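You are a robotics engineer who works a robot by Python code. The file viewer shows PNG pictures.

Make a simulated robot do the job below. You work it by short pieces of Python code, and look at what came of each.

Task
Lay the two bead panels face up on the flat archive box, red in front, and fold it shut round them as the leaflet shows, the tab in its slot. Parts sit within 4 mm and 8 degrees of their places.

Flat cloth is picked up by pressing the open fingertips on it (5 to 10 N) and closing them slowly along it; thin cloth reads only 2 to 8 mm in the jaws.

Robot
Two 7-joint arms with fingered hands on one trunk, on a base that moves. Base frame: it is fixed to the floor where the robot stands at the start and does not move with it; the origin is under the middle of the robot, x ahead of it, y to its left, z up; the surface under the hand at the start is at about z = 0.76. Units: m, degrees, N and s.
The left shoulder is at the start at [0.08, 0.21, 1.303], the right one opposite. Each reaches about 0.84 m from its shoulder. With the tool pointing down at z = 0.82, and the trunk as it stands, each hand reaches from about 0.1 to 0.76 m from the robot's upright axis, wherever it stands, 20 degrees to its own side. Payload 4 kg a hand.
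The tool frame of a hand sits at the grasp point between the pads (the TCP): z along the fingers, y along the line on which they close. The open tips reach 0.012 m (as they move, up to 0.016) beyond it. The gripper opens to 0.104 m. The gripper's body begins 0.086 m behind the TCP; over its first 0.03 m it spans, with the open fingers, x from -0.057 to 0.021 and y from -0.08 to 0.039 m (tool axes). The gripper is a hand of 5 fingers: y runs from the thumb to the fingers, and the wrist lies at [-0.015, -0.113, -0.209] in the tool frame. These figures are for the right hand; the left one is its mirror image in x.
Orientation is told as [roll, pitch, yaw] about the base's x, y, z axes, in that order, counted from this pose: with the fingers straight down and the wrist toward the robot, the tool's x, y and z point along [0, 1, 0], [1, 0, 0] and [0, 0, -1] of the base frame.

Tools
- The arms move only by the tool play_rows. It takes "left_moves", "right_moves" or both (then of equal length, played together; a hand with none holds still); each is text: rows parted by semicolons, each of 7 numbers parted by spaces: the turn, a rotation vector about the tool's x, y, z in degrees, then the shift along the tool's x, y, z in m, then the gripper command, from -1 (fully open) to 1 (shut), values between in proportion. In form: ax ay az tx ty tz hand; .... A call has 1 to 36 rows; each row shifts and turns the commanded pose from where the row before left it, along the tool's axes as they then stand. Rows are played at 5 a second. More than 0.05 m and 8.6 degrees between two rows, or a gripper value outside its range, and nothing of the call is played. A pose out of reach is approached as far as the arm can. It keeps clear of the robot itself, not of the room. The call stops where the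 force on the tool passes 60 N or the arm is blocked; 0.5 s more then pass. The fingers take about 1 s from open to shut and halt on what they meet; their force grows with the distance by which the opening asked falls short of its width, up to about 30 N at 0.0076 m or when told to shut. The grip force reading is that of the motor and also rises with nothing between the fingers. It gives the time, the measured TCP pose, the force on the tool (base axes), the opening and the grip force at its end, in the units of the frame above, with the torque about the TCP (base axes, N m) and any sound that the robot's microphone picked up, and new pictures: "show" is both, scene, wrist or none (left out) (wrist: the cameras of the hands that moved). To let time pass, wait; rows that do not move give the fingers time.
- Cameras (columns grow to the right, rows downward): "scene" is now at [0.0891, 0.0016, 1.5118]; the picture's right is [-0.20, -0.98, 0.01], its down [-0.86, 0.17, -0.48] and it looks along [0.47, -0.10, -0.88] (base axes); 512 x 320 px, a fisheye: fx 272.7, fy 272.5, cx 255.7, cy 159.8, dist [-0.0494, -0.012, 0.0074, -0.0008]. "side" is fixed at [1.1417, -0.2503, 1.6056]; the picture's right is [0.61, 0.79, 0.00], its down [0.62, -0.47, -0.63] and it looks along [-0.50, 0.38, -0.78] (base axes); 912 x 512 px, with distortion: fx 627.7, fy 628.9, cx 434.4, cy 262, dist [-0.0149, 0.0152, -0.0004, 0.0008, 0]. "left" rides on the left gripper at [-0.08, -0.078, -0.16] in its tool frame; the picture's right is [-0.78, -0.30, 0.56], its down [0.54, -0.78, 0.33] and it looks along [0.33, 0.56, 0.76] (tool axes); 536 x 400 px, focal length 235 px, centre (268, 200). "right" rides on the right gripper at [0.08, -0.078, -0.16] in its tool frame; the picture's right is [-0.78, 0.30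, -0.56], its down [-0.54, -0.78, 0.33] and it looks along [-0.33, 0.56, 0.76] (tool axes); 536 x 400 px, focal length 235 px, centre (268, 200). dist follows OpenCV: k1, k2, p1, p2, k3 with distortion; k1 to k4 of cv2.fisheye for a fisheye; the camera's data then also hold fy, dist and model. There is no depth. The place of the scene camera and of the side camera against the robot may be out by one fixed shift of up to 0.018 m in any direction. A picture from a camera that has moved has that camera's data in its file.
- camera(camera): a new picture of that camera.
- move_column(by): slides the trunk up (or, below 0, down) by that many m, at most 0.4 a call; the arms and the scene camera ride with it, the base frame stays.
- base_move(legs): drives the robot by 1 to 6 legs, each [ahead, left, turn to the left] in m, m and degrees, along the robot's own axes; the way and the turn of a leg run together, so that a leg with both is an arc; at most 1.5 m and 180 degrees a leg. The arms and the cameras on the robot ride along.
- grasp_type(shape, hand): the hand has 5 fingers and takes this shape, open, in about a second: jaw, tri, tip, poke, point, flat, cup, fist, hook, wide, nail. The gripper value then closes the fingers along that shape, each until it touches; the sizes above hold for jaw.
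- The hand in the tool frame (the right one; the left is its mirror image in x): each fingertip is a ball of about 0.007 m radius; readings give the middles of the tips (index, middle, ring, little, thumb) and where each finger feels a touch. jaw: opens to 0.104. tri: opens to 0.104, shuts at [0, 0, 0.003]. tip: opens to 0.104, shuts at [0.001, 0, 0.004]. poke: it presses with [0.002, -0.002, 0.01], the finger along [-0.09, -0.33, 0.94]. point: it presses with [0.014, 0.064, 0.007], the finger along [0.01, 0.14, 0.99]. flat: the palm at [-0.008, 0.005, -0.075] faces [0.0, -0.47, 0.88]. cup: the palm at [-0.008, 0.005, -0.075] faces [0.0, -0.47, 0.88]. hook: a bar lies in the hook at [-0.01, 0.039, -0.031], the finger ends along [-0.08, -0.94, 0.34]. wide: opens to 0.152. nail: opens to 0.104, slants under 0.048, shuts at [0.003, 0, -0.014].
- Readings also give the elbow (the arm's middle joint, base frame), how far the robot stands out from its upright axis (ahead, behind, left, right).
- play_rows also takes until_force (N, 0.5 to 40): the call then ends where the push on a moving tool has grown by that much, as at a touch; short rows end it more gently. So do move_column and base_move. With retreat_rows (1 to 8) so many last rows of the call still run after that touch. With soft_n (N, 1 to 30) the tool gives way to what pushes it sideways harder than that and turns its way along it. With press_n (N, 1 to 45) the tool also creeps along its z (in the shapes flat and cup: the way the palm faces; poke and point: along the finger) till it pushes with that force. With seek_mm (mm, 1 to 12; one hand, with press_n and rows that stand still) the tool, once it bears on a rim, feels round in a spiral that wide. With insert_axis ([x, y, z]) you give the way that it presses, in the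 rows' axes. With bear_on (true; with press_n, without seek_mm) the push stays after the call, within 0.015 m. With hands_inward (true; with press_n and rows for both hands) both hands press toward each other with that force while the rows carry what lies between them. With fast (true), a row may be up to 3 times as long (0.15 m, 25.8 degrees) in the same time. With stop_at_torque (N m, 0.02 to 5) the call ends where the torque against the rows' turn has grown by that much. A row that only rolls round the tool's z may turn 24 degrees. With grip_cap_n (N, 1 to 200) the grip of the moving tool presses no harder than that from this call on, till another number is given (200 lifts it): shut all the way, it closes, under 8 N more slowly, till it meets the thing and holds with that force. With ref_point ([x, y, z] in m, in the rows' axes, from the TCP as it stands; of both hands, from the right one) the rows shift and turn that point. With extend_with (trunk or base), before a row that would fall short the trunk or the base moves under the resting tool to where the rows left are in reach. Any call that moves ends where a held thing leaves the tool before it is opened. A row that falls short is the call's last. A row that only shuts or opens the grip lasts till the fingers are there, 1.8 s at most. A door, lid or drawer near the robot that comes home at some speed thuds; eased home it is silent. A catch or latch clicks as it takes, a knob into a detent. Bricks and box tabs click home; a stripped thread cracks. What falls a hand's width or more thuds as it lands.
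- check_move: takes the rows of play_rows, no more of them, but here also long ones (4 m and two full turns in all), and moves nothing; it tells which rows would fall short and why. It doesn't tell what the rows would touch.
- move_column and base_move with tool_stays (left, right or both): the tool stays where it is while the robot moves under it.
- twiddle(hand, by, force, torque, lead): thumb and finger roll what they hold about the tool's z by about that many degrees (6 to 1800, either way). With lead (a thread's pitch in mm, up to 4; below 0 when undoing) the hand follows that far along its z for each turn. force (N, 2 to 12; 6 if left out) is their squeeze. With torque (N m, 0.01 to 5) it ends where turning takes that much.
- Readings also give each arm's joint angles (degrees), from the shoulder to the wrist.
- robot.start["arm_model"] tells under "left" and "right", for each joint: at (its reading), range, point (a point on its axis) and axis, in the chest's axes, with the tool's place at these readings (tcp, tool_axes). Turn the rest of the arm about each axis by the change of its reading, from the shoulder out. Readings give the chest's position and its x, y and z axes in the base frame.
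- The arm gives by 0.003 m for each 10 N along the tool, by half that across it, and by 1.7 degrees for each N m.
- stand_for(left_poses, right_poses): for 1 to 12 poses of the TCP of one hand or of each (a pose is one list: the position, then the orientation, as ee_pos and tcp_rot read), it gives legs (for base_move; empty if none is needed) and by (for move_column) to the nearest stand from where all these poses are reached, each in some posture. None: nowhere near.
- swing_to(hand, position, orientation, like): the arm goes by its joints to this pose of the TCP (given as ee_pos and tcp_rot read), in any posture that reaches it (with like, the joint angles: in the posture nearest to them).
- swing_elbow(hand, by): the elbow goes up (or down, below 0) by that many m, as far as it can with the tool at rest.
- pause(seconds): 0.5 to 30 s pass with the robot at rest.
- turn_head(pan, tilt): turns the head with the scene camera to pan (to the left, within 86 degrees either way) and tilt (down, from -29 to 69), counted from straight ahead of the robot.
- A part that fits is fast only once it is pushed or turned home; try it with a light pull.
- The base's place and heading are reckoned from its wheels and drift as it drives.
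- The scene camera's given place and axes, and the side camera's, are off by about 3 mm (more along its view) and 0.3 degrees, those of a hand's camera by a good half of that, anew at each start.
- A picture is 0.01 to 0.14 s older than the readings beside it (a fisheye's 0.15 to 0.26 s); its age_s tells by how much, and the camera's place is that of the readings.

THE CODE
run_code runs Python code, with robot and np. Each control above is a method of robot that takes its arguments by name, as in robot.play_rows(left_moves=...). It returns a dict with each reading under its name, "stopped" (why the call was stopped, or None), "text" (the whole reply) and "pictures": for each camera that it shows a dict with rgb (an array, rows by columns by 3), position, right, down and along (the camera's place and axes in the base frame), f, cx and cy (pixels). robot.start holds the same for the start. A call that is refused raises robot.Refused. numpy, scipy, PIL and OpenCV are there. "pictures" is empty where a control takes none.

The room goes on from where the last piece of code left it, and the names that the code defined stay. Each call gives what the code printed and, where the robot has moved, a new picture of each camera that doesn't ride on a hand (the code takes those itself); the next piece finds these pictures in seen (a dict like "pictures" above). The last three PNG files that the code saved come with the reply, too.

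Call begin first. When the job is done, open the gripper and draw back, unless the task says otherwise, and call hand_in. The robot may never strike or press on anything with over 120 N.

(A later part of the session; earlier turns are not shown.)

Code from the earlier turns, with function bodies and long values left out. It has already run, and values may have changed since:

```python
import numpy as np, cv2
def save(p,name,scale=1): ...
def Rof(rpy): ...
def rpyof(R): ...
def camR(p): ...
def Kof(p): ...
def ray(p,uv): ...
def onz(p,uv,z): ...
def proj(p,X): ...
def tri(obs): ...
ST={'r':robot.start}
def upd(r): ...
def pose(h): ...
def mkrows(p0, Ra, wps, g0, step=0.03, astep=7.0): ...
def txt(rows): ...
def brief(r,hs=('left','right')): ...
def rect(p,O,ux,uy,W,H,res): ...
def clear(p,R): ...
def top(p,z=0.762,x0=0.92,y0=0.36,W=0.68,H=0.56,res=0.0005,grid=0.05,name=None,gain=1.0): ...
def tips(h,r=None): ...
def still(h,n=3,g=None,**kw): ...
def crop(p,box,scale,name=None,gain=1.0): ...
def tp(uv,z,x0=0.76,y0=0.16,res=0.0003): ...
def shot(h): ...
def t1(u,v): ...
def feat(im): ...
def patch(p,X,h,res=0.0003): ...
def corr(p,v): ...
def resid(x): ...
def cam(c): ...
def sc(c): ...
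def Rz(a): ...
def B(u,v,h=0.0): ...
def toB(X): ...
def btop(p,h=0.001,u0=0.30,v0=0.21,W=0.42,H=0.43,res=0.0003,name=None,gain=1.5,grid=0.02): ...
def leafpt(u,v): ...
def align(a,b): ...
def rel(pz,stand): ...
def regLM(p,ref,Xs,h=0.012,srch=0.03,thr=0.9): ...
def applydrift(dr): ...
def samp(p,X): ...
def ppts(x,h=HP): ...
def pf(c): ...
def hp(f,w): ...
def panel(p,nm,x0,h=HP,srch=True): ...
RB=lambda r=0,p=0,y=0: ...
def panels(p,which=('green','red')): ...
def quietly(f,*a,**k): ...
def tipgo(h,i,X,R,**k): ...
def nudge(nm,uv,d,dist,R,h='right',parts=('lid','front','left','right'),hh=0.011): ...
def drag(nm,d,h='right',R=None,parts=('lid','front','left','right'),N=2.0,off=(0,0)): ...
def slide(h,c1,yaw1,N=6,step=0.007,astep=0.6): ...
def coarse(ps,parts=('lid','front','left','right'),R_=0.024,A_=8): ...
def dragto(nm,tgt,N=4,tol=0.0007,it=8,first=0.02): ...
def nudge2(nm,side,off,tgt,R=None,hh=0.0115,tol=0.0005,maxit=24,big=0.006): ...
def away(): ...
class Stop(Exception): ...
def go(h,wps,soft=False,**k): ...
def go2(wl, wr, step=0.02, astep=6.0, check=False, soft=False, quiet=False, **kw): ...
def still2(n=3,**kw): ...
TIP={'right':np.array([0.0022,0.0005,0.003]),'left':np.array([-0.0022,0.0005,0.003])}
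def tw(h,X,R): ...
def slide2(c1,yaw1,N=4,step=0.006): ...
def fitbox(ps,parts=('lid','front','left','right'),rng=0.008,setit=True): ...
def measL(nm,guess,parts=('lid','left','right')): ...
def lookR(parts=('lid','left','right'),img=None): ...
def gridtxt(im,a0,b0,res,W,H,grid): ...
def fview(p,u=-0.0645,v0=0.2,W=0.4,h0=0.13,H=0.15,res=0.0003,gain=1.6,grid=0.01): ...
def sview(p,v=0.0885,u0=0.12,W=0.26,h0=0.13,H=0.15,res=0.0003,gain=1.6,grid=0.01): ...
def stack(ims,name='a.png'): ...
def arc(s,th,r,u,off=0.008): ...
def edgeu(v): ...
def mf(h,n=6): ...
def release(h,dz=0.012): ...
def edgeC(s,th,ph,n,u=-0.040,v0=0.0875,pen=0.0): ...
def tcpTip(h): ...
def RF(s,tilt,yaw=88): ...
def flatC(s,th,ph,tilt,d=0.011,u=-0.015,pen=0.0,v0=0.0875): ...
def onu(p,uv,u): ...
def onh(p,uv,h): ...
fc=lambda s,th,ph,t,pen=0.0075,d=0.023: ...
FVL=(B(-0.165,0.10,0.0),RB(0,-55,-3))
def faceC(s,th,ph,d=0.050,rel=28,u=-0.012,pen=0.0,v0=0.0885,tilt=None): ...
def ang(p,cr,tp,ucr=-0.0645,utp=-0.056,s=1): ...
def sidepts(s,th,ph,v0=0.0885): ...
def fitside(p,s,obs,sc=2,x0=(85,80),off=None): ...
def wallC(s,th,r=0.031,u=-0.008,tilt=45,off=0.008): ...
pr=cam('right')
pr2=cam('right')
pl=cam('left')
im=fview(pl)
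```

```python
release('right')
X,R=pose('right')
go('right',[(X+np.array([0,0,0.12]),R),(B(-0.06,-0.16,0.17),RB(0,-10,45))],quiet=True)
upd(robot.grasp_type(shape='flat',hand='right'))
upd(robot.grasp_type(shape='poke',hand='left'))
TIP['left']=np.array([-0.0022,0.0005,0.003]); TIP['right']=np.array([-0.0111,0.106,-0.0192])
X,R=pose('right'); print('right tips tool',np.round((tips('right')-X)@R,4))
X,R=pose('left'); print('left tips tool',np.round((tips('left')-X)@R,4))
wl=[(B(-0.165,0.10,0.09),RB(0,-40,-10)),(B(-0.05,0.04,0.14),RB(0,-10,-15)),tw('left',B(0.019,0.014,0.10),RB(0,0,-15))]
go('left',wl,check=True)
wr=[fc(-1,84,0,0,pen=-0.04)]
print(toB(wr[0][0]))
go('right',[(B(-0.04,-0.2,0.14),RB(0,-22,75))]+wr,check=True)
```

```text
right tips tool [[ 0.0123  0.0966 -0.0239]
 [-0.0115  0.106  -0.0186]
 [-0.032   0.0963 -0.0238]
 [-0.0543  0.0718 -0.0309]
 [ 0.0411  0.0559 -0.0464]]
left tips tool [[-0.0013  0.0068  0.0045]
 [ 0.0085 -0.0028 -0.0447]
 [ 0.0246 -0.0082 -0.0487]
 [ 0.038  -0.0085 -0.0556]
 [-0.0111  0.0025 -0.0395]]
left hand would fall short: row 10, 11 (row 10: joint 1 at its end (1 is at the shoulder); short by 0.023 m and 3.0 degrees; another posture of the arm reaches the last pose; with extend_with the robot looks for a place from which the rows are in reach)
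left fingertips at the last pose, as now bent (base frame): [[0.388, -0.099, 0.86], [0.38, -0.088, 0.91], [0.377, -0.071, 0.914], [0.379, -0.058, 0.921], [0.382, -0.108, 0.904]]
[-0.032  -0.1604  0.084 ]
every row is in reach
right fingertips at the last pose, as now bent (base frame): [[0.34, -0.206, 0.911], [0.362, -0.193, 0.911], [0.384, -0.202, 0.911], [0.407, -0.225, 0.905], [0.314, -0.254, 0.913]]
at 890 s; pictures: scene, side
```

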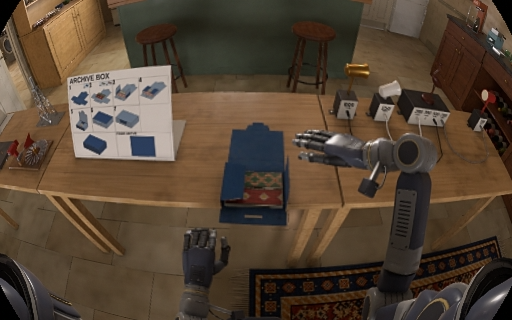

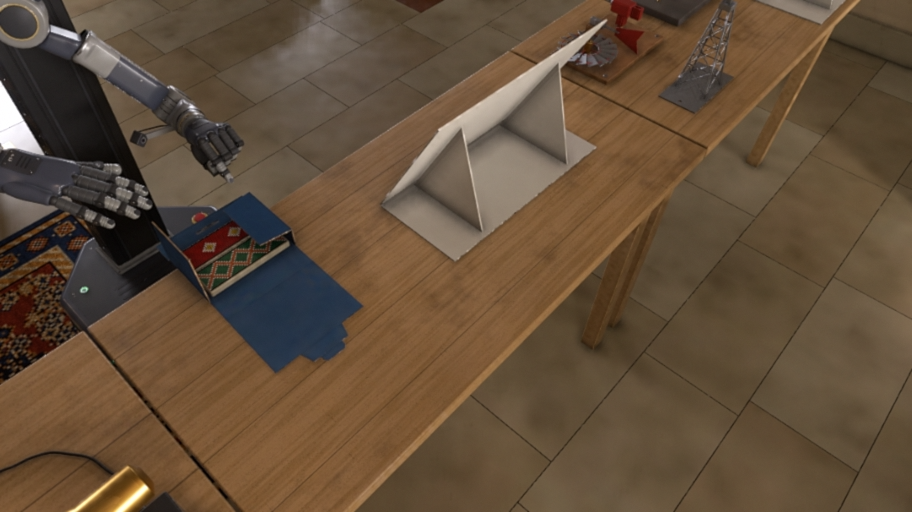

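```python
go('right',[(B(-0.04,-0.22,0.14),RB(0,-22,75)),(B(-0.032,-0.21,0.084),RF(-1,0,86))],quiet=True)
still('left',3)
X,R=pose('left'); print('left tips tool',np.round((tips('left')-X)@R,4))
print(ST['left_joints'] if 'left_joints' in ST else [k for k in ST.keys()])
wl=[(B(-0.15,0.08,0.065),RB(0,-45,-10)),(B(-0.06,0.03,0.08),RB(0,-20,-15)),tw('left',B(0.019,0.014,0.07),RB(0,0,-15)),tw('left',B(0.019,0.014,0.02),RB(0,0,-15))]
go('left',wl,check=True)
```

```text
left tips tool [[-0.0014 -0.0004  0.0029]
 [ 0.0085 -0.0038 -0.047 ]
 [ 0.0245 -0.0075 -0.0553]
 [ 0.0382 -0.0095 -0.0619]
 [-0.0057 -0.0026 -0.0413]]
['r']
left hand would fall short: row 9, 10, 12 (row 9: joint 1 at its end (1 is at the shoulder); short by 0.003 m and 1.0 degrees; another posture of the arm reaches the last pose; with extend_with the robot looks for a place from which the rows are in reach)
left fingertips at the last pose, as now bent (base frame): [[0.383, -0.099, 0.781], [0.38, -0.088, 0.831], [0.38, -0.071, 0.839], [0.379, -0.058, 0.846], [0.38, -0.103, 0.825]]
at 894 s; pictures: scene, side
```

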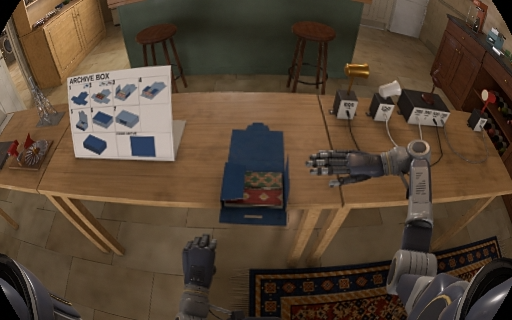

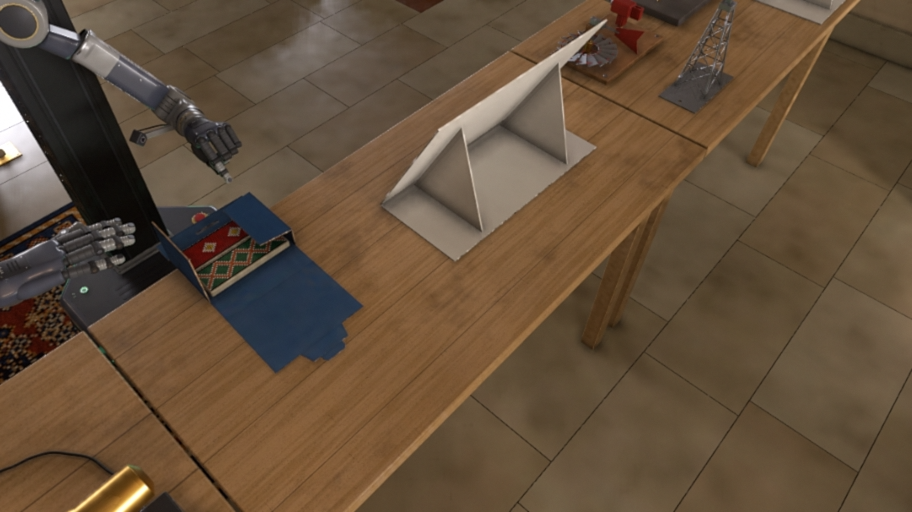

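```python
r=ST['r']; print({k:r[k] for k in r if 'joint' in k or 'elbow' in k or 'chest' in k})
print([ (j['range']) for j in robot.start['arm_model']['left']['joints']] if 'joints' in robot.start['arm_model']['left'] else robot.start['arm_model']['left'])
for yaw in (-15,-25,-35):
    wl=[(B(-0.15,0.08,0.065),RB(0,-45,-10)),(B(-0.06,0.03,0.075),RB(0,-25,yaw)),tw('left',B(0.019,0.014,0.065),RB(0,-5,yaw)),tw('left',B(0.019,0.014,0.02),RB(0,0,yaw))]
    go('left',wl,check=True)
```

```text
{'left_joint angles': [81.9, -51.2, -16.9, 86.3, 94.7, -72.9, -147.2], 'left_elbow': [-0.1243, -0.2425, 1.019], 'right_joint angles': [35.1, 39.0, -17.2, 52.7, 76.3, -104.0, -95.6], 'right_elbow': [0.099, -0.4884, 0.9457], "left joints allow a turn about the tool's z of": [40.0, -80.0], 'chest position': [-0.1757, -0.1938, 1.1911], 'chest axes': [[0.9841, 0.1776, -0.0018], [-0.1776, 0.9839, -0.0194], [-0.0017, 0.0195, 0.9998]]}
{'at': [12.88, 38.7, -4.34, 97.78, 7.42, -99.77, -5.13], 'range': [[-107.0, 107.0], [-66.0, 124.0], [-147.0, 147.0], [2.0, 147.0], [-164.0, 164.0], [-115.0, 115.0], [-172.0, 172.0]], 'point': [[0.0909, 0.1953, 0.0702], [0.0903, 0.196, 0.0002], [0.1446, 0.2093, -0.0704], [0.2557, 0.2385, -0.2473], [0.3081, 0.2422, -0.1644], [0.4491, 0.2569, -0.0178], [0.4905, 0.2582, -0.0743]], 'axis': [[0.0079, -0.0107, 0.9999], [0.2228, -0.9748, -0.0122], [-0.6034, -0.1478, 0.7837], [0.1642, -0.9846, -0.0592], [-0.6915, -0.0721, -0.7188], [0.0719, -0.9969, 0.0308], [-0.5911, -0.0177, 0.8064]], 'slides': [False, False, False, False, False, False, False], 'tcp': [0.5598, 0.2466, -0.2288], 'tool_axes': [[0.0002, 0.9998, 0.0221], [0.9999, 0.0001, -0.0133], [-0.0133, 0.0221, -0.9997]]}
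left hand would fall short: row 10, 11, 12 (row 10: joint 1 at its end (1 is at the shoulder); short by 0.021 m and 5.0 degrees; another posture of the arm reaches the last pose; with extend_with the robot looks for a place from which the rows are in reach)
left fingertips at the last pose, as now bent (base frame): [[0.383, -0.099, 0.781], [0.381, -0.088, 0.831], [0.38, -0.071, 0.839], [0.379, -0.058, 0.846], [0.38, -0.103, 0.825]]
left hand would fall short: row 9, 10, 11, 12 (row 9: joint 1 at its end (1 is at the shoulder); short by 0.008 m and 2.0 degrees; another posture of the arm reaches the last pose; with extend_with the robot looks for a place from which the rows are in reach)
left fingertips at the last pose, as now bent (base frame): [[0.383, -0.099, 0.781], [0.383, -0.087, 0.831], [0.385, -0.071, 0.839], [0.387, -0.058, 0.846], [0.379, -0.102, 0.825]]
left hand would fall short: row 10, 11, 12, 13 (row 10: joint 1 at its end (1 is at the shoulder); short by 0.027 m and 7.0 degrees; another posture of the arm reaches the last pose; with extend_with the robot looks for a place from which the rows are in reach)
left fingertips at the last pose, as now bent (base frame): [[0.383, -0.099, 0.781], [0.385, -0.087, 0.831], [0.39, -0.072, 0.839], [0.394, -0.059, 0.846], [0.379, -0.101, 0.825]]
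at 894 s; pictures: scene, side
```

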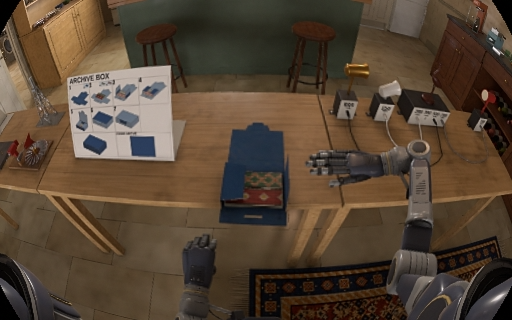

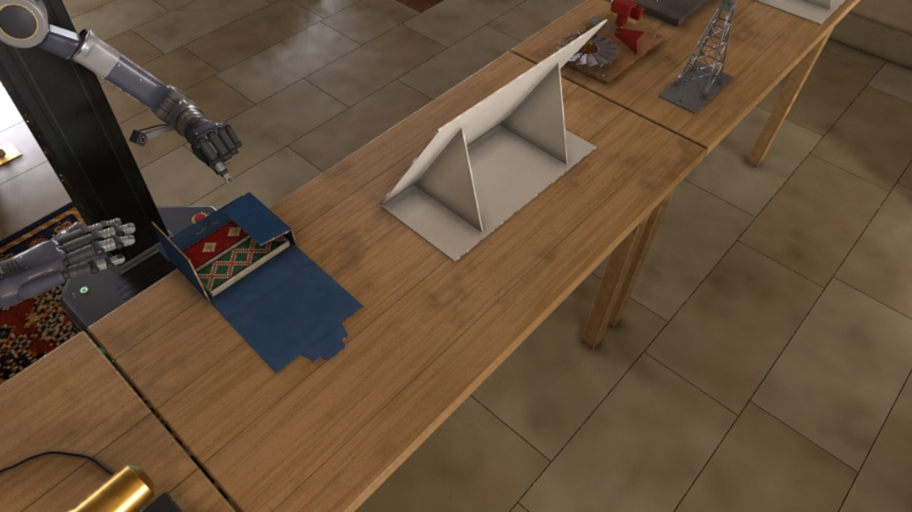

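```python
go('left',[(B(-0.19,0.15,0.10),RB(0,-45,-5)),(B(-0.20,0.19,0.16),RB(0,-40,-5))],quiet=True)
Xt=B(-0.19,0.18,0.16); Rt=RB(0,-10,-10)
r=upd(robot.swing_to(hand='left',position=list(Xt),orientation=list(rpyof(Rt)),like=[0,20,0,110,0,-85,0]))
print(r['left_joint angles'],r['left_elbow'],r['stopped'],pose('left')[0],Xt)
wl=[(B(-0.06,0.04,0.11),RB(0,-5,-15)),tw('left',B(0.019,0.014,0.075),RB(0,0,-15)),tw('left',B(0.019,0.014,0.02),RB(0,0,-15))]
go('left',wl,check=True)
```

```text
[-11.7, -10.0, 14.0, 140.9, 11.8, -84.9, -10.1] [-0.2004, 0.0012, 0.8972] None [0.1532 0.0368 0.9207] [0.1534 0.0374 0.921 ]
every row is in reach
left fingertips at the last pose, as now bent (base frame): [[0.384, -0.095, 0.78], [0.381, -0.084, 0.83], [0.38, -0.068, 0.839], [0.379, -0.055, 0.846], [0.38, -0.099, 0.824]]
at 899 s; pictures: scene, side
```

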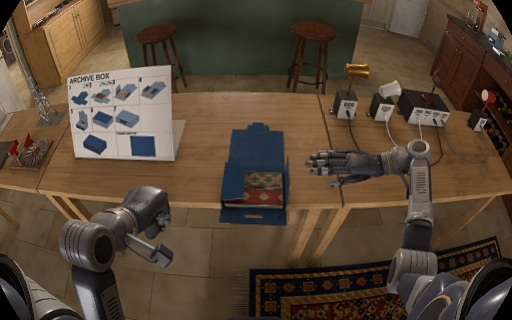

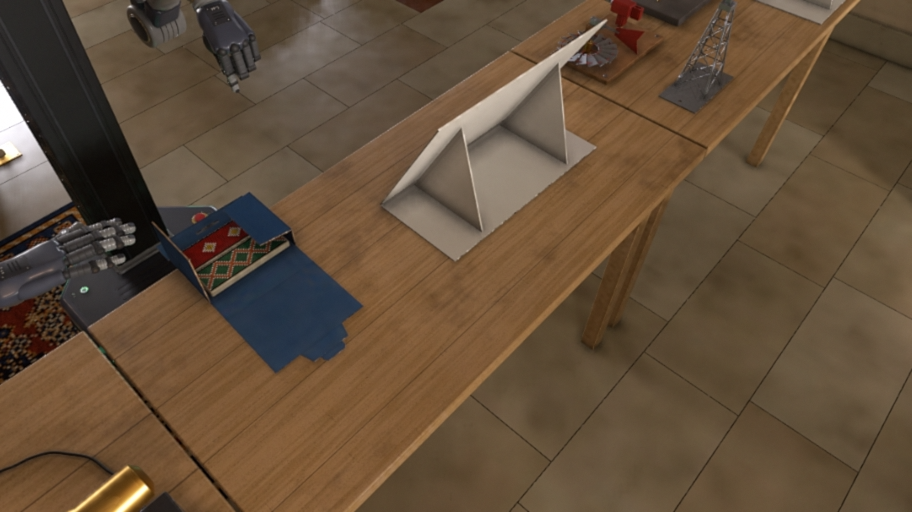

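```python
TIP['left']=np.array([-0.0014,-0.0004,0.003])
go('left',wl[:2],quiet=True)
go('left',[tw('left',B(0.019,0.013,0.05),RB(0,0,-15))],quiet=True,step=0.008)
print(toB(tips('left')[0]))
pl=cam('left'); save(pl,'l.png',2)
```

```text
[0.0192 0.0132 0.0497]
at 903 s; pictures: scene, side, l.png
```

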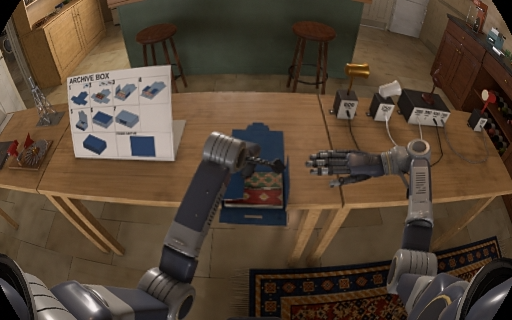

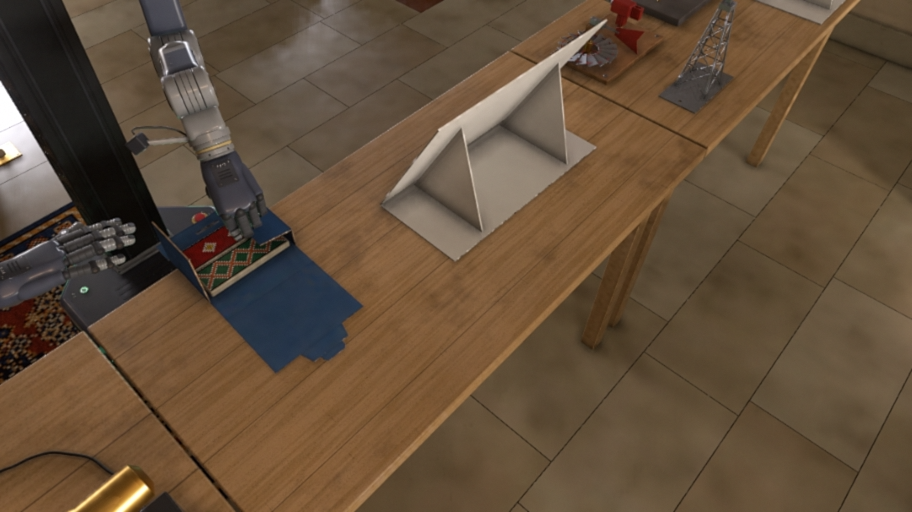

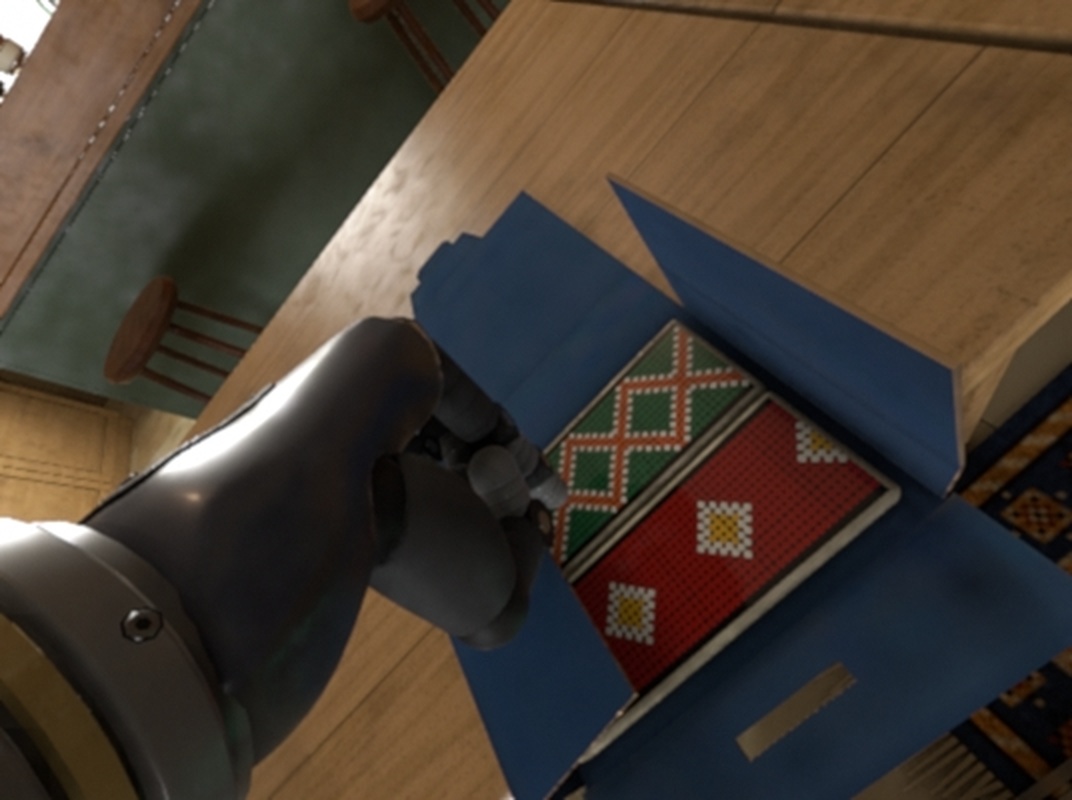

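```python
r=go('left',[tw('left',B(0.019,0.013,0.016),RB(0,0,-15))],step=0.004,until_force=3)
print(toB(tips('left')[0]))
r=still('left',12,press_n=11,bear_on=True); brief(r,('left',))
print(toB(tips('left')[0]))
pl=cam('left'); save(pl,'l.png',2)
```

```text
t 905.5 stopped: stopped in row 9 (left hand): the force on the tool changed by as much as was asked; the commanded pose now lies on the row's line, as far along as the tool got
  left [0.3844, -0.0979, 0.7864] [-0.2, -0.2, -7.3] F [0.2, 0.5, 0.4] M [0.05, -0.05, 0.02] w 0.0003 gf 0.1
  >> left joints allow a turn about the tool's z of: [100.0, -110.0]
  >> stops so far: 1
  >> stopped in row 9 (left hand): the force on the tool changed by as much as was asked; the commanded pose now lies on the row's line, as far along as the tool got
[0.02   0.0112 0.023 ]
t 908.2 stopped: None
  left [0.3839, -0.0972, 0.7847] [-0.4, -1.0, -7.2] F [0.8, -0.3, 12.1] M [-0.04, -0.03, 0.03] w 0.0003 gf 0.1
  >> left_mean force: [2.31, -0.36, 9.55]
  >> left_still pressing with: 11
  >> left_touch: [[-0.0054, 0.0032, 0.0107], -, -, -, -]
  >> right_mean force: [-0.18, -0.08, 0.08]
  >> left joints allow a turn about the tool's z of: [100.0, -110.0]
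  >> stops so far: 1
[0.0183 0.013  0.0209]
at 908 s; pictures: scene, side, l.png
```

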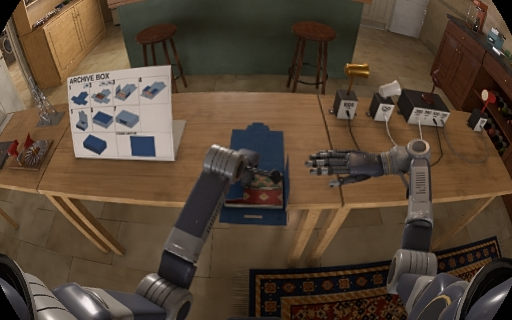

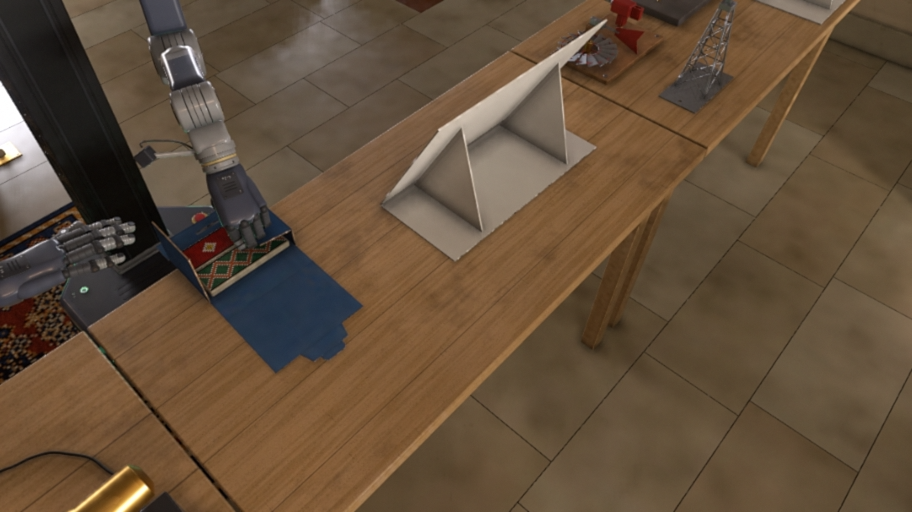

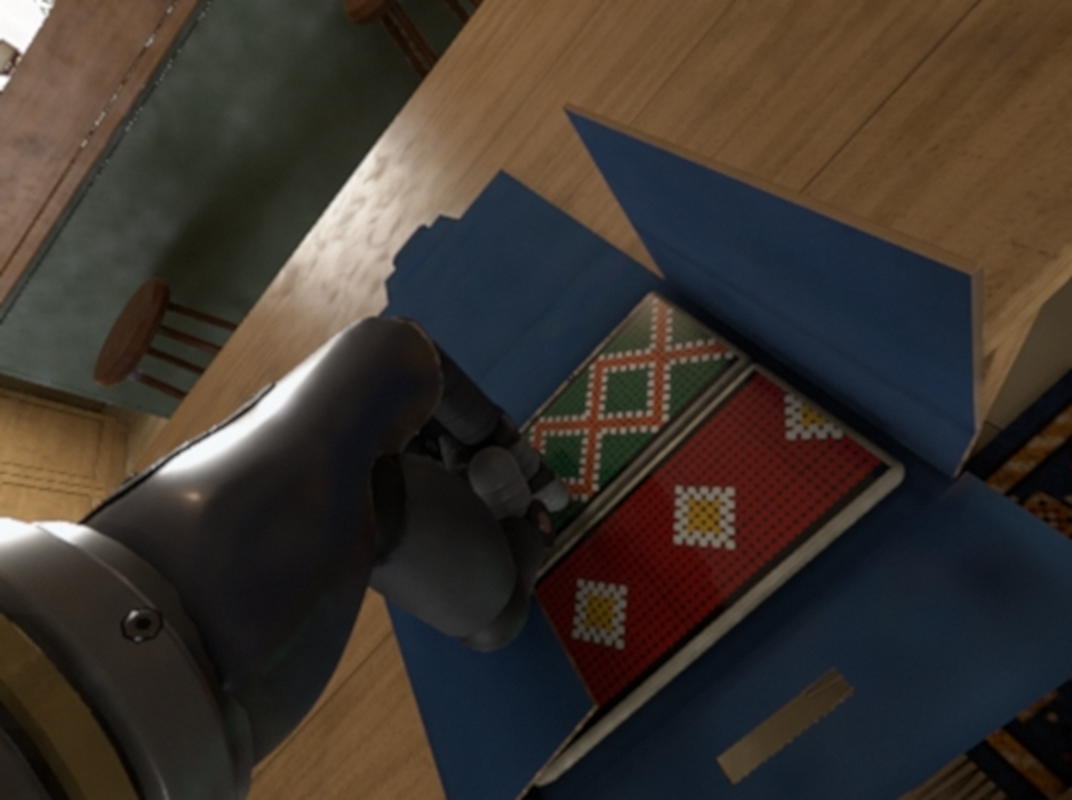

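```python
fitside(pl,-1,dict(bn=(955,477),cn=(980,428),tn=(978,272),tf=(566,107)),x0=(90,2))
go('right',[(B(-0.032,-0.21,0.084),RF(-1,0,86)),fc(-1,90,2,0,pen=-0.02)],quiet=True,step=0.01)
r=go('right',[fc(-1,90,2,0,pen=0.012)],step=0.003,until_force=2.0)
X,R=pose('right'); X0=fc(-1,90,2,0,pen=0)[0]; print('pen at touch',(X0-X), [np.round(toB(t),4) for t in tips('right')[:3]])
pl=cam('left'); save(pl,'l.png',2)
```

```text
theta 88.2 phi 3.0 off [-0.3  1.9 -1.8] rms 0.69
t 912.9 stopped: stopped in row 11 (right hand): the force on the tool changed by as much as was asked; the commanded pose now lies on the row's line, as far along as the tool got
  right [0.3544, -0.264, 0.8002] [-0.5, -28.4, 93.9] F [-0.2, -0.4, 1.3] M [0.02, -0.03, 0.02] w 0.0 gf 0.1
  >> left_still pressing with: 11
  >> left_touch: [[-0.0049, 0.0046, 0.0113], -, -, -, -]
  >> right joints allow a turn about the tool's z of: [190.0, -90.0]
  >> stops so far: 1
  >> stopped in row 11 (right hand): the force on the tool changed by as much as was asked; the commanded pose now lies on the row's line, as far along as the tool got
pen at touch [ 0.0008 -0.0011  0.0053] [array([-0.0389, -0.0725,  0.1079]), array([-0.0161, -0.064 ,  0.1068]), array([ 0.0043, -0.0754,  0.1062])]
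at 913 s; pictures: scene, side, l.png
```

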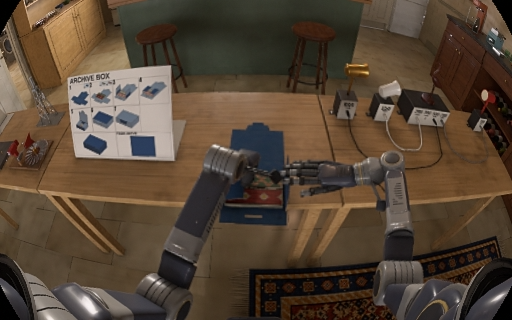

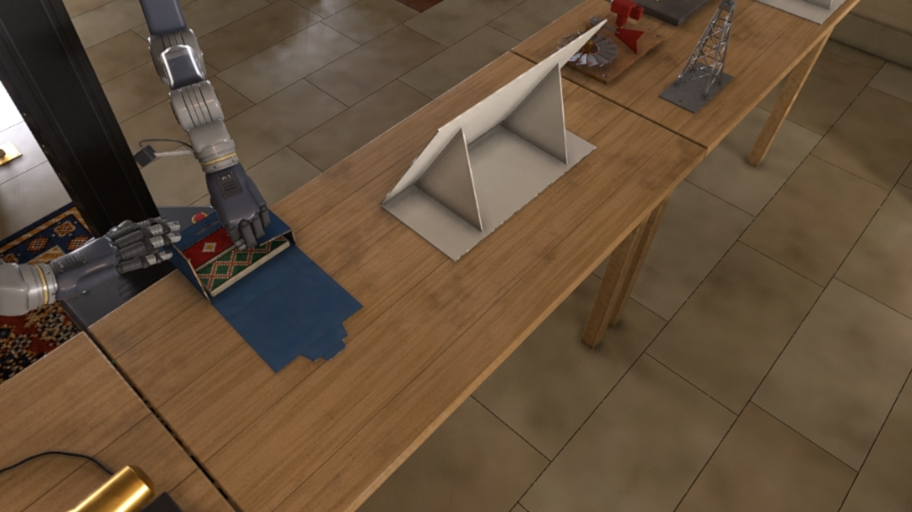

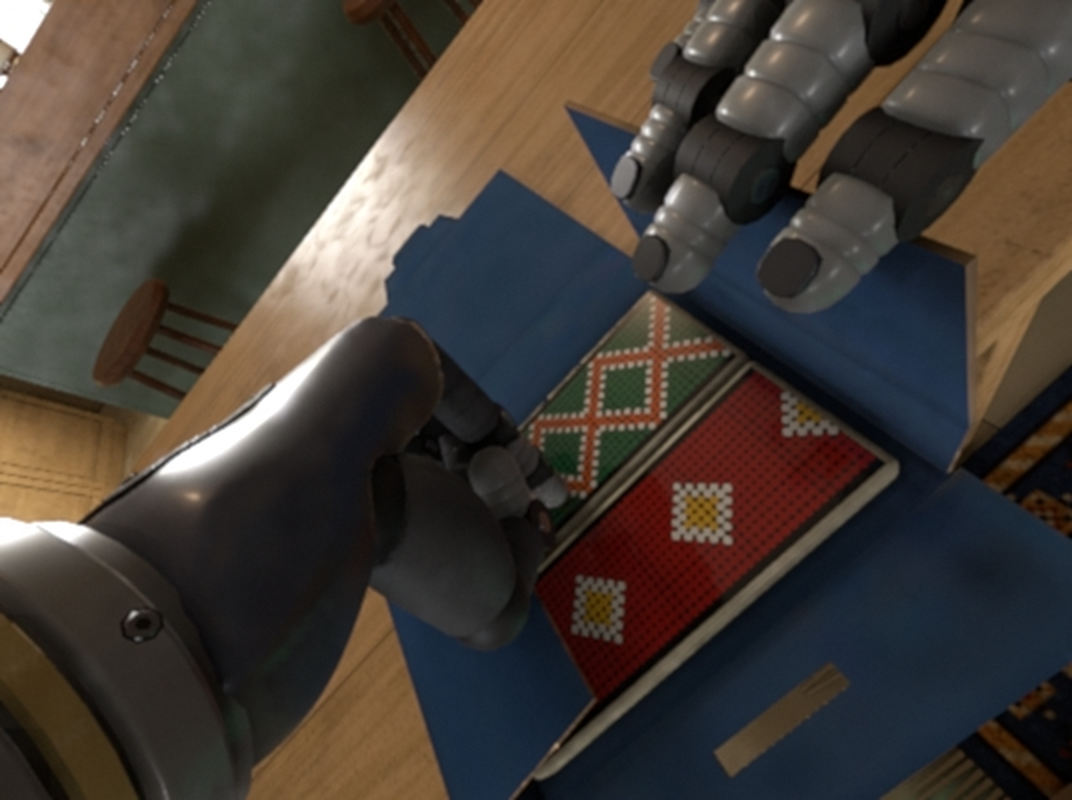

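```python
fitside(pl,-1,dict(bn=(950,471),cn=(974,422),tn=(973,258),tf=(566,104)),x0=(90,2))
for th,ph,tl in [(90,3,0),(95,8,2),(98,16,8),(98,25,15),(96,35,22)]:
    r=go('right',[fc(-1,th,ph,tl,pen=0.0075)],step=0.004,astep=3,quiet=True,until_force=9)
    print(th,ph,mf('right',3),np.round(toB(tips('right')[1]),4))
pl=cam('left'); save(pl,'l.png',2)
```

```text
theta 88.4 phi 2.0 off [ 1.1  2.2 -0.6] rms 0.54
90 3 ['right_mean force: [-0.13, -0.08, 3.06]'] [-0.0154 -0.0645  0.1049]
95 8 ['right_mean force: [0.24, -0.05, 3.95]'] [-0.0142 -0.051   0.1029]
98 16 ['right_mean force: [0.2, 1.49, 5.71]'] [-0.014  -0.0354  0.0968]
98 25 ['right_mean force: [1.47, 3.42, 8.89]'] [-0.0153 -0.0263  0.0899]
96 35 ['right_mean force: [0.6, 0.97, 2.19]'] [-0.0151 -0.0258  0.0751]
at 923 s; pictures: scene, side, l.png
```

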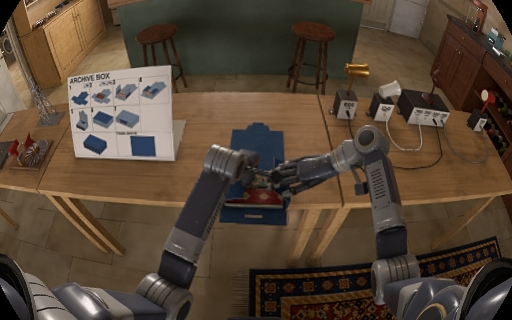

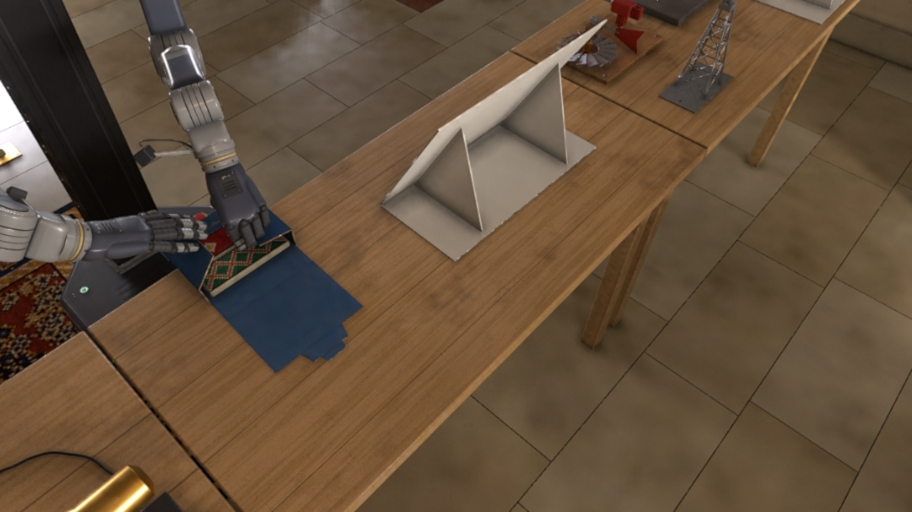

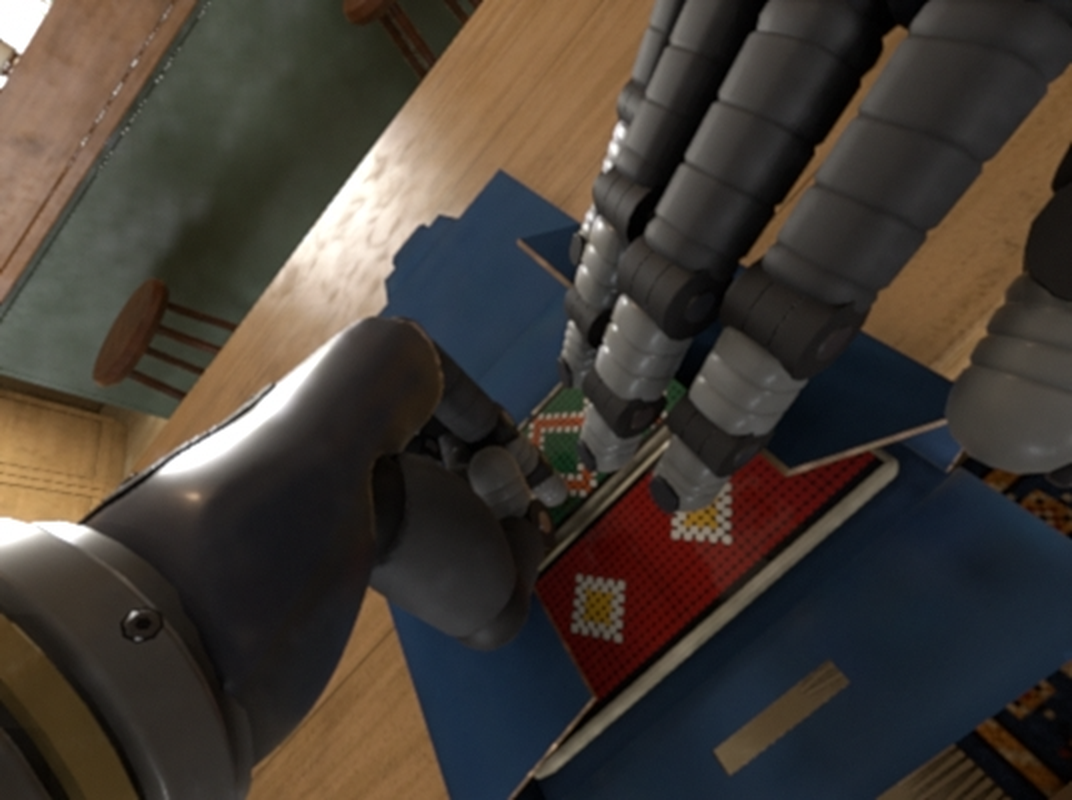

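```python
x=fitside(pl,-1,dict(bn=(950,470),tn=(788,471),tf=(517,241)),x0=(85,50),off=np.array([0.0011,0.0022,-0.0006]))
P=sidepts(-1,x[0],x[1]); print({k:np.round(2*np.array(proj(pl,v+np.array([0.0011,0.0022,-0.0006]))).ravel(),0) for k,v in P.items()}, toB(P['tn']))
```

```text
theta 82.2 phi 53.7 off [0. 0. 0.] rms 0.24
{'bn': array([950., 471.]), 'bf': array([667., 281.]), 'cn': array([991., 409.]), 'cf': array([641., 213.]), 'tn': array([787., 470.]), 'tf': array([517., 241.])} [-0.056  -0.0508  0.0852]
at 923 s; pictures: none, as the robot has not moved
```

```python
for th,ph,tl in [(92,48,29),(91,60,37),(90,75,42),(89,92,44)]:
    r=go('right',[fc(-1,th,ph,tl,pen=0.0075)],step=0.004,astep=3,quiet=True,until_force=7)
    print(th,ph,mf('right',3),np.round(toB(tips('right')[1]),4))
pl=cam('left'); save(pl,'l.png',2)
X,R=pose('right')
go('right',[(X+B(0,-0.012,0.03)-B(0,0,0),R),(X+B(0,-0.03,0.075)-B(0,0,0),R)],step=0.005,quiet=True)
pl2=cam('left'); save(pl2,'l2.png',2)
```

```text
92 48 ['right_mean force: [0.36, 0.7, 1.49]'] [-0.017  -0.023   0.0715]
91 60 ['right_mean force: [-0.63, 0.92, 1.5]'] [-0.0149 -0.0168  0.0587]
90 75 ['right_mean force: [-0.18, 0.93, 1.5]'] [-0.0162 -0.0128  0.0439]
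89 92 ['right_mean force: [0.26, 1.29, 0.77]'] [-0.0146 -0.012   0.0271]
at 937 s; pictures: scene, side, l.png, l2.png
```

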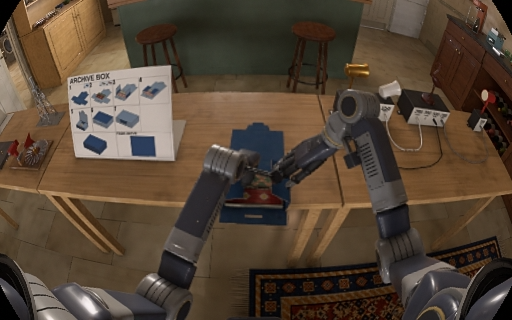

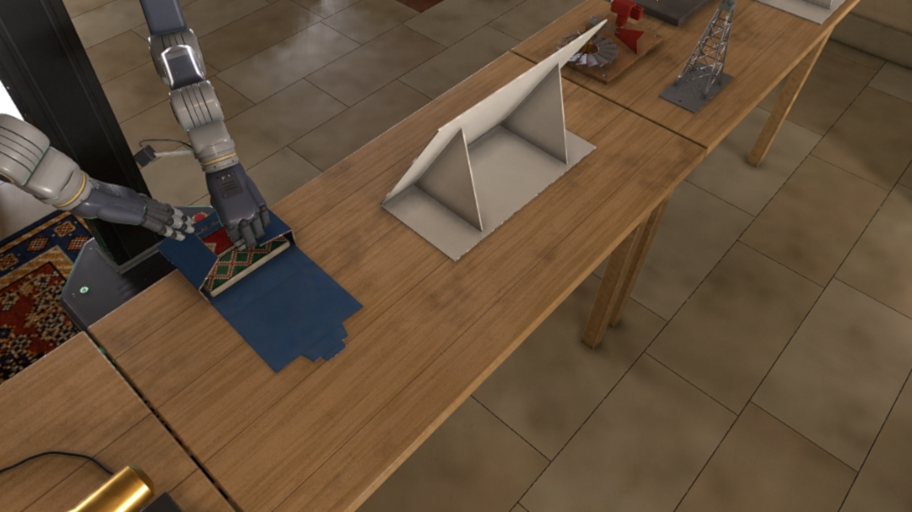

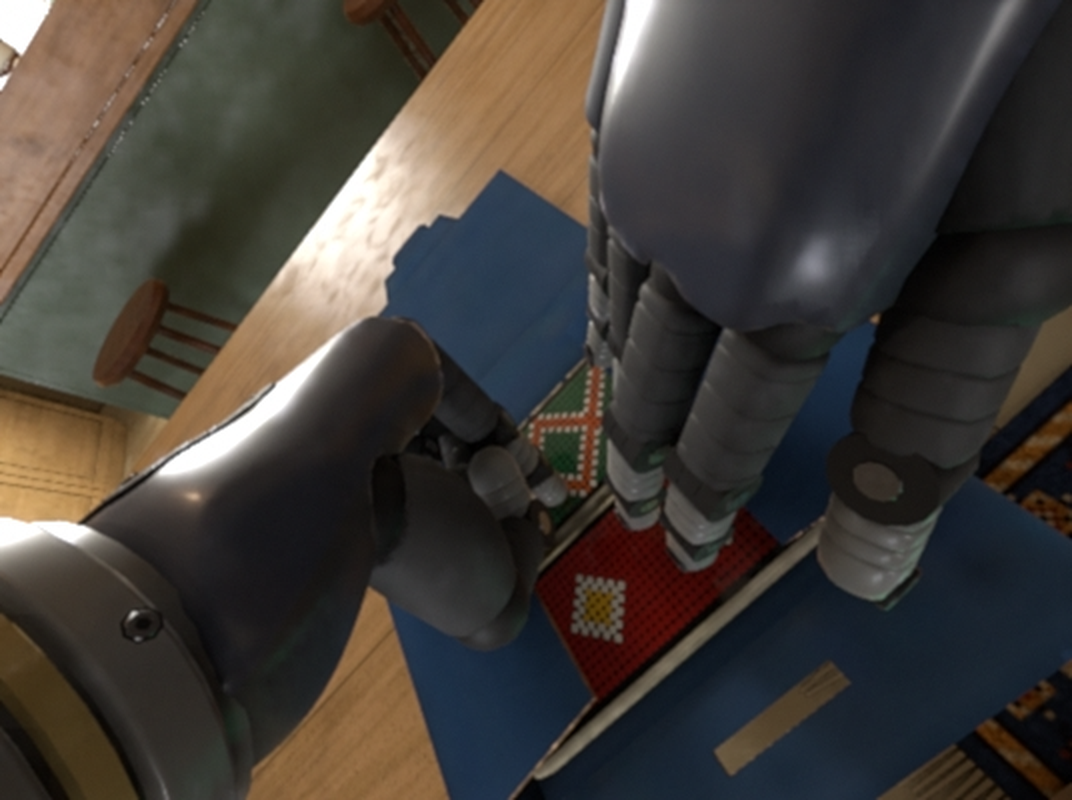

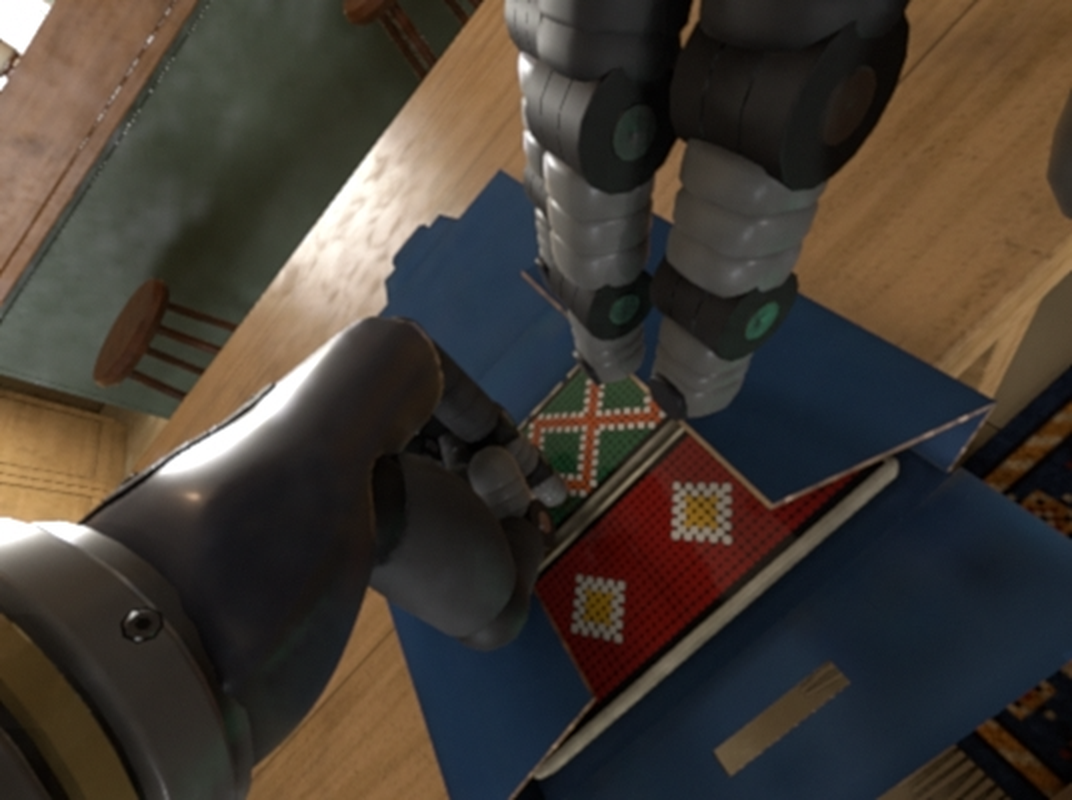

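```python
x=fitside(pl2,-1,dict(bn=(950,470),cn=(996,403),tn=(773,509),tf=(521,273)),x0=(85,70))
th0,ph0=x[:2]
go('right',[faceC(-1,th0,ph0,d=0.04,pen=-0.02,tilt=15),faceC(-1,th0,ph0,d=0.04,pen=-0.006,tilt=5)],step=0.006,astep=4,quiet=True,until_force=3)
for th,ph,d,tl in [(85,72,0.04,8),(86,82,0.037,20),(86,92,0.033,32),(85,102,0.028,42),(84,112,0.024,50),(84,121.5,0.023,55)]:
    r=go('right',[faceC(-1,th,ph,d=d,pen=0.0,tilt=tl)],step=0.003,astep=3,quiet=True,until_force=6)
    print(th,ph,mf('right',3),np.round(toB(tips('right')[1]),4))
pl=cam('left'); save(pl,'l.png',2)
```

```text
theta 80.2 phi 69.0 off [1.1 2.2 0.2] rms 0.77
85 72 ['right_mean force: [-0.11, -0.21, 0.36]'] [-0.0119 -0.0585  0.0669]
86 82 ['right_mean force: [0.09, 0.21, 0.65]'] [-0.0109 -0.0561  0.0588]
86 92 ['right_mean force: [0.14, 0.14, 0.82]'] [-0.0124 -0.0586  0.0513]
85 102 ['right_mean force: [0.09, 0.53, 1.18]'] [-0.0145 -0.061   0.0495]
84 112 ['right_mean force: [-1.01, 0.87, 2.45]'] [-0.0122 -0.07    0.0454]
84 121.5 ['right_mean force: [0.33, 1.08, 2.11]'] [-0.0125 -0.0668  0.0418]
at 957 s; pictures: scene, side, l.png
```

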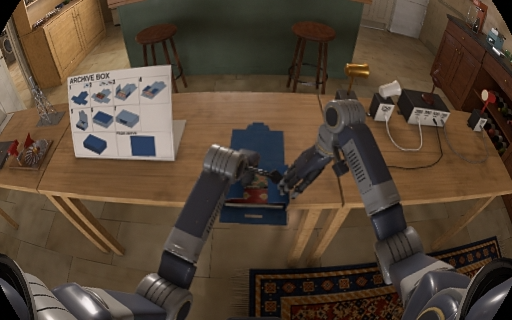

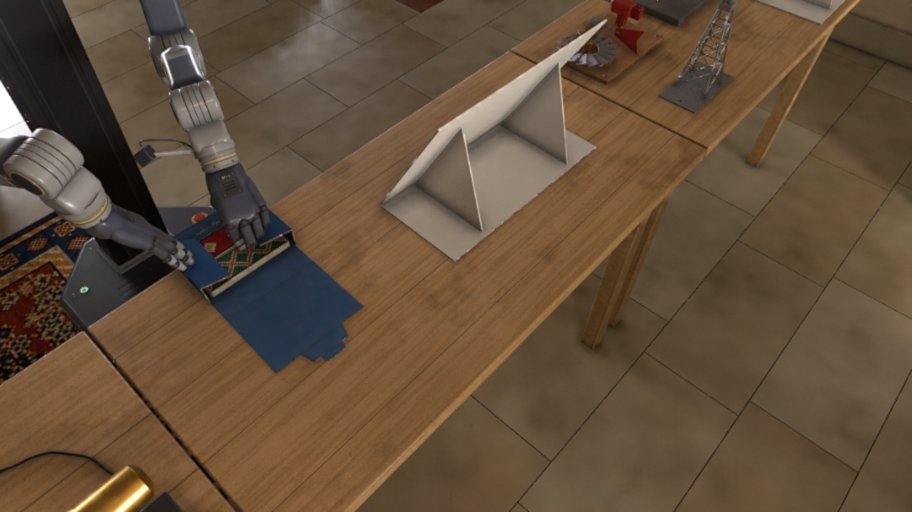

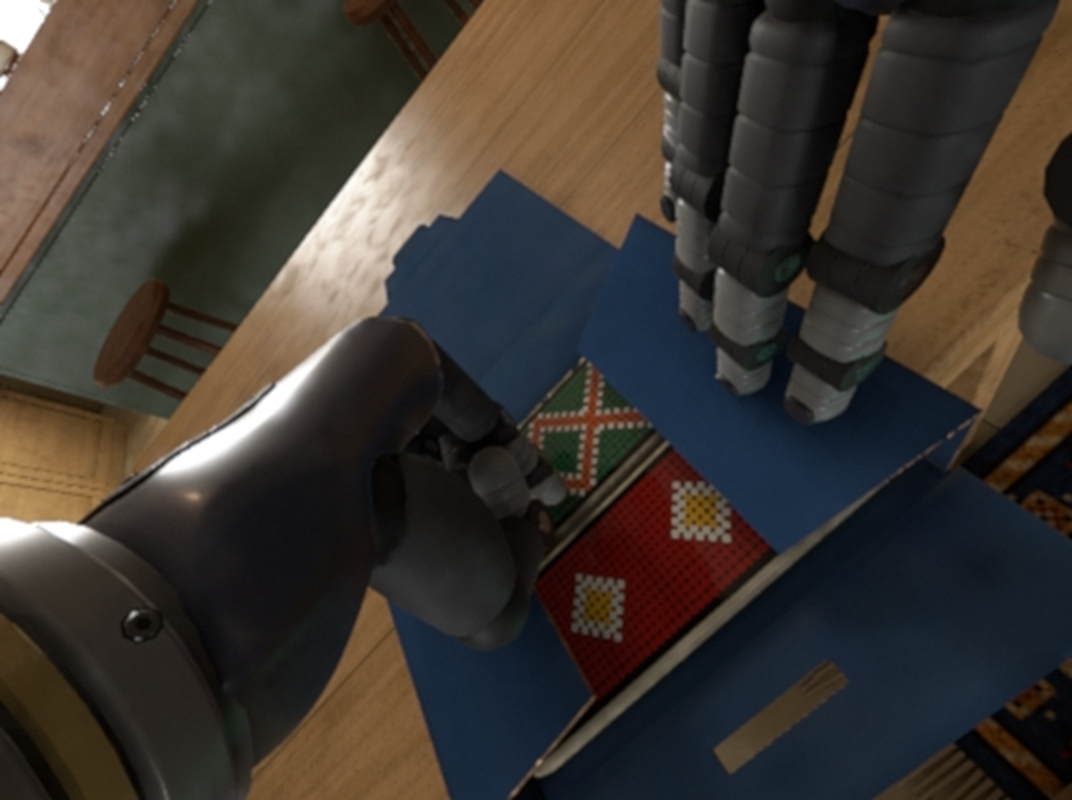

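```python
x=fitside(pl,-1,dict(bn=(949,470),cn=(981,411),cf=(636,214),tn=(779,554),tf=(578,352)),x0=(85,115))
```

```text
theta 84.8 phi 116.5 off [1.8 2.2 0.2] rms 0.41
at 957 s; pictures: none, as the robot has not moved
```

```python
r=go('right',[faceC(-1,84,121.5,d=0.023,pen=0.0015,tilt=55)],step=0.001,astep=3,quiet=True,until_force=4)
print(mf('right',3),np.round(toB(tips('right')[1]),4))
X,R=pose('right')
go('right',[(X+B(0,-0.004,0.02)-B(0,0,0),R),(X+B(0,-0.03,0.04)-B(0,0,0),R)],step=0.005,quiet=True)
pl=cam('left'); save(pl,'l.png',2)
go('right',[wallC(-1,75,r=0.06,off=0.02),wallC(-1,78,off=0.016)],step=0.006,astep=4,quiet=True,until_force=4)
for th in [85,95,105,111,114]:
    r=go('right',[wallC(-1,th)],step=0.002,astep=3,quiet=True,until_force=3)
    if th>100: print(th,r['stopped'],mf('right',4),np.round(toB(tips('right')[1]),4))
    if r['stopped']: break
pl2=cam('left'); save(pl2,'l2.png',2)
```

```text
['right_mean force: [0.47, 1.03, 2.42]'] [-0.012  -0.0708  0.0398]
105 None ['right_mean force: [-0.01, -0.51, 0.28]'] [-0.0093 -0.0884  0.0328]
111 None ['right_mean force: [0.15, -0.57, 0.1]'] [-0.0076 -0.0851  0.0338]
114 None ['right_mean force: [0.62, -0.82, 0.62]'] [-0.0066 -0.0815  0.0302]
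at 975 s; pictures: scene, side, l.png, l2.png
```

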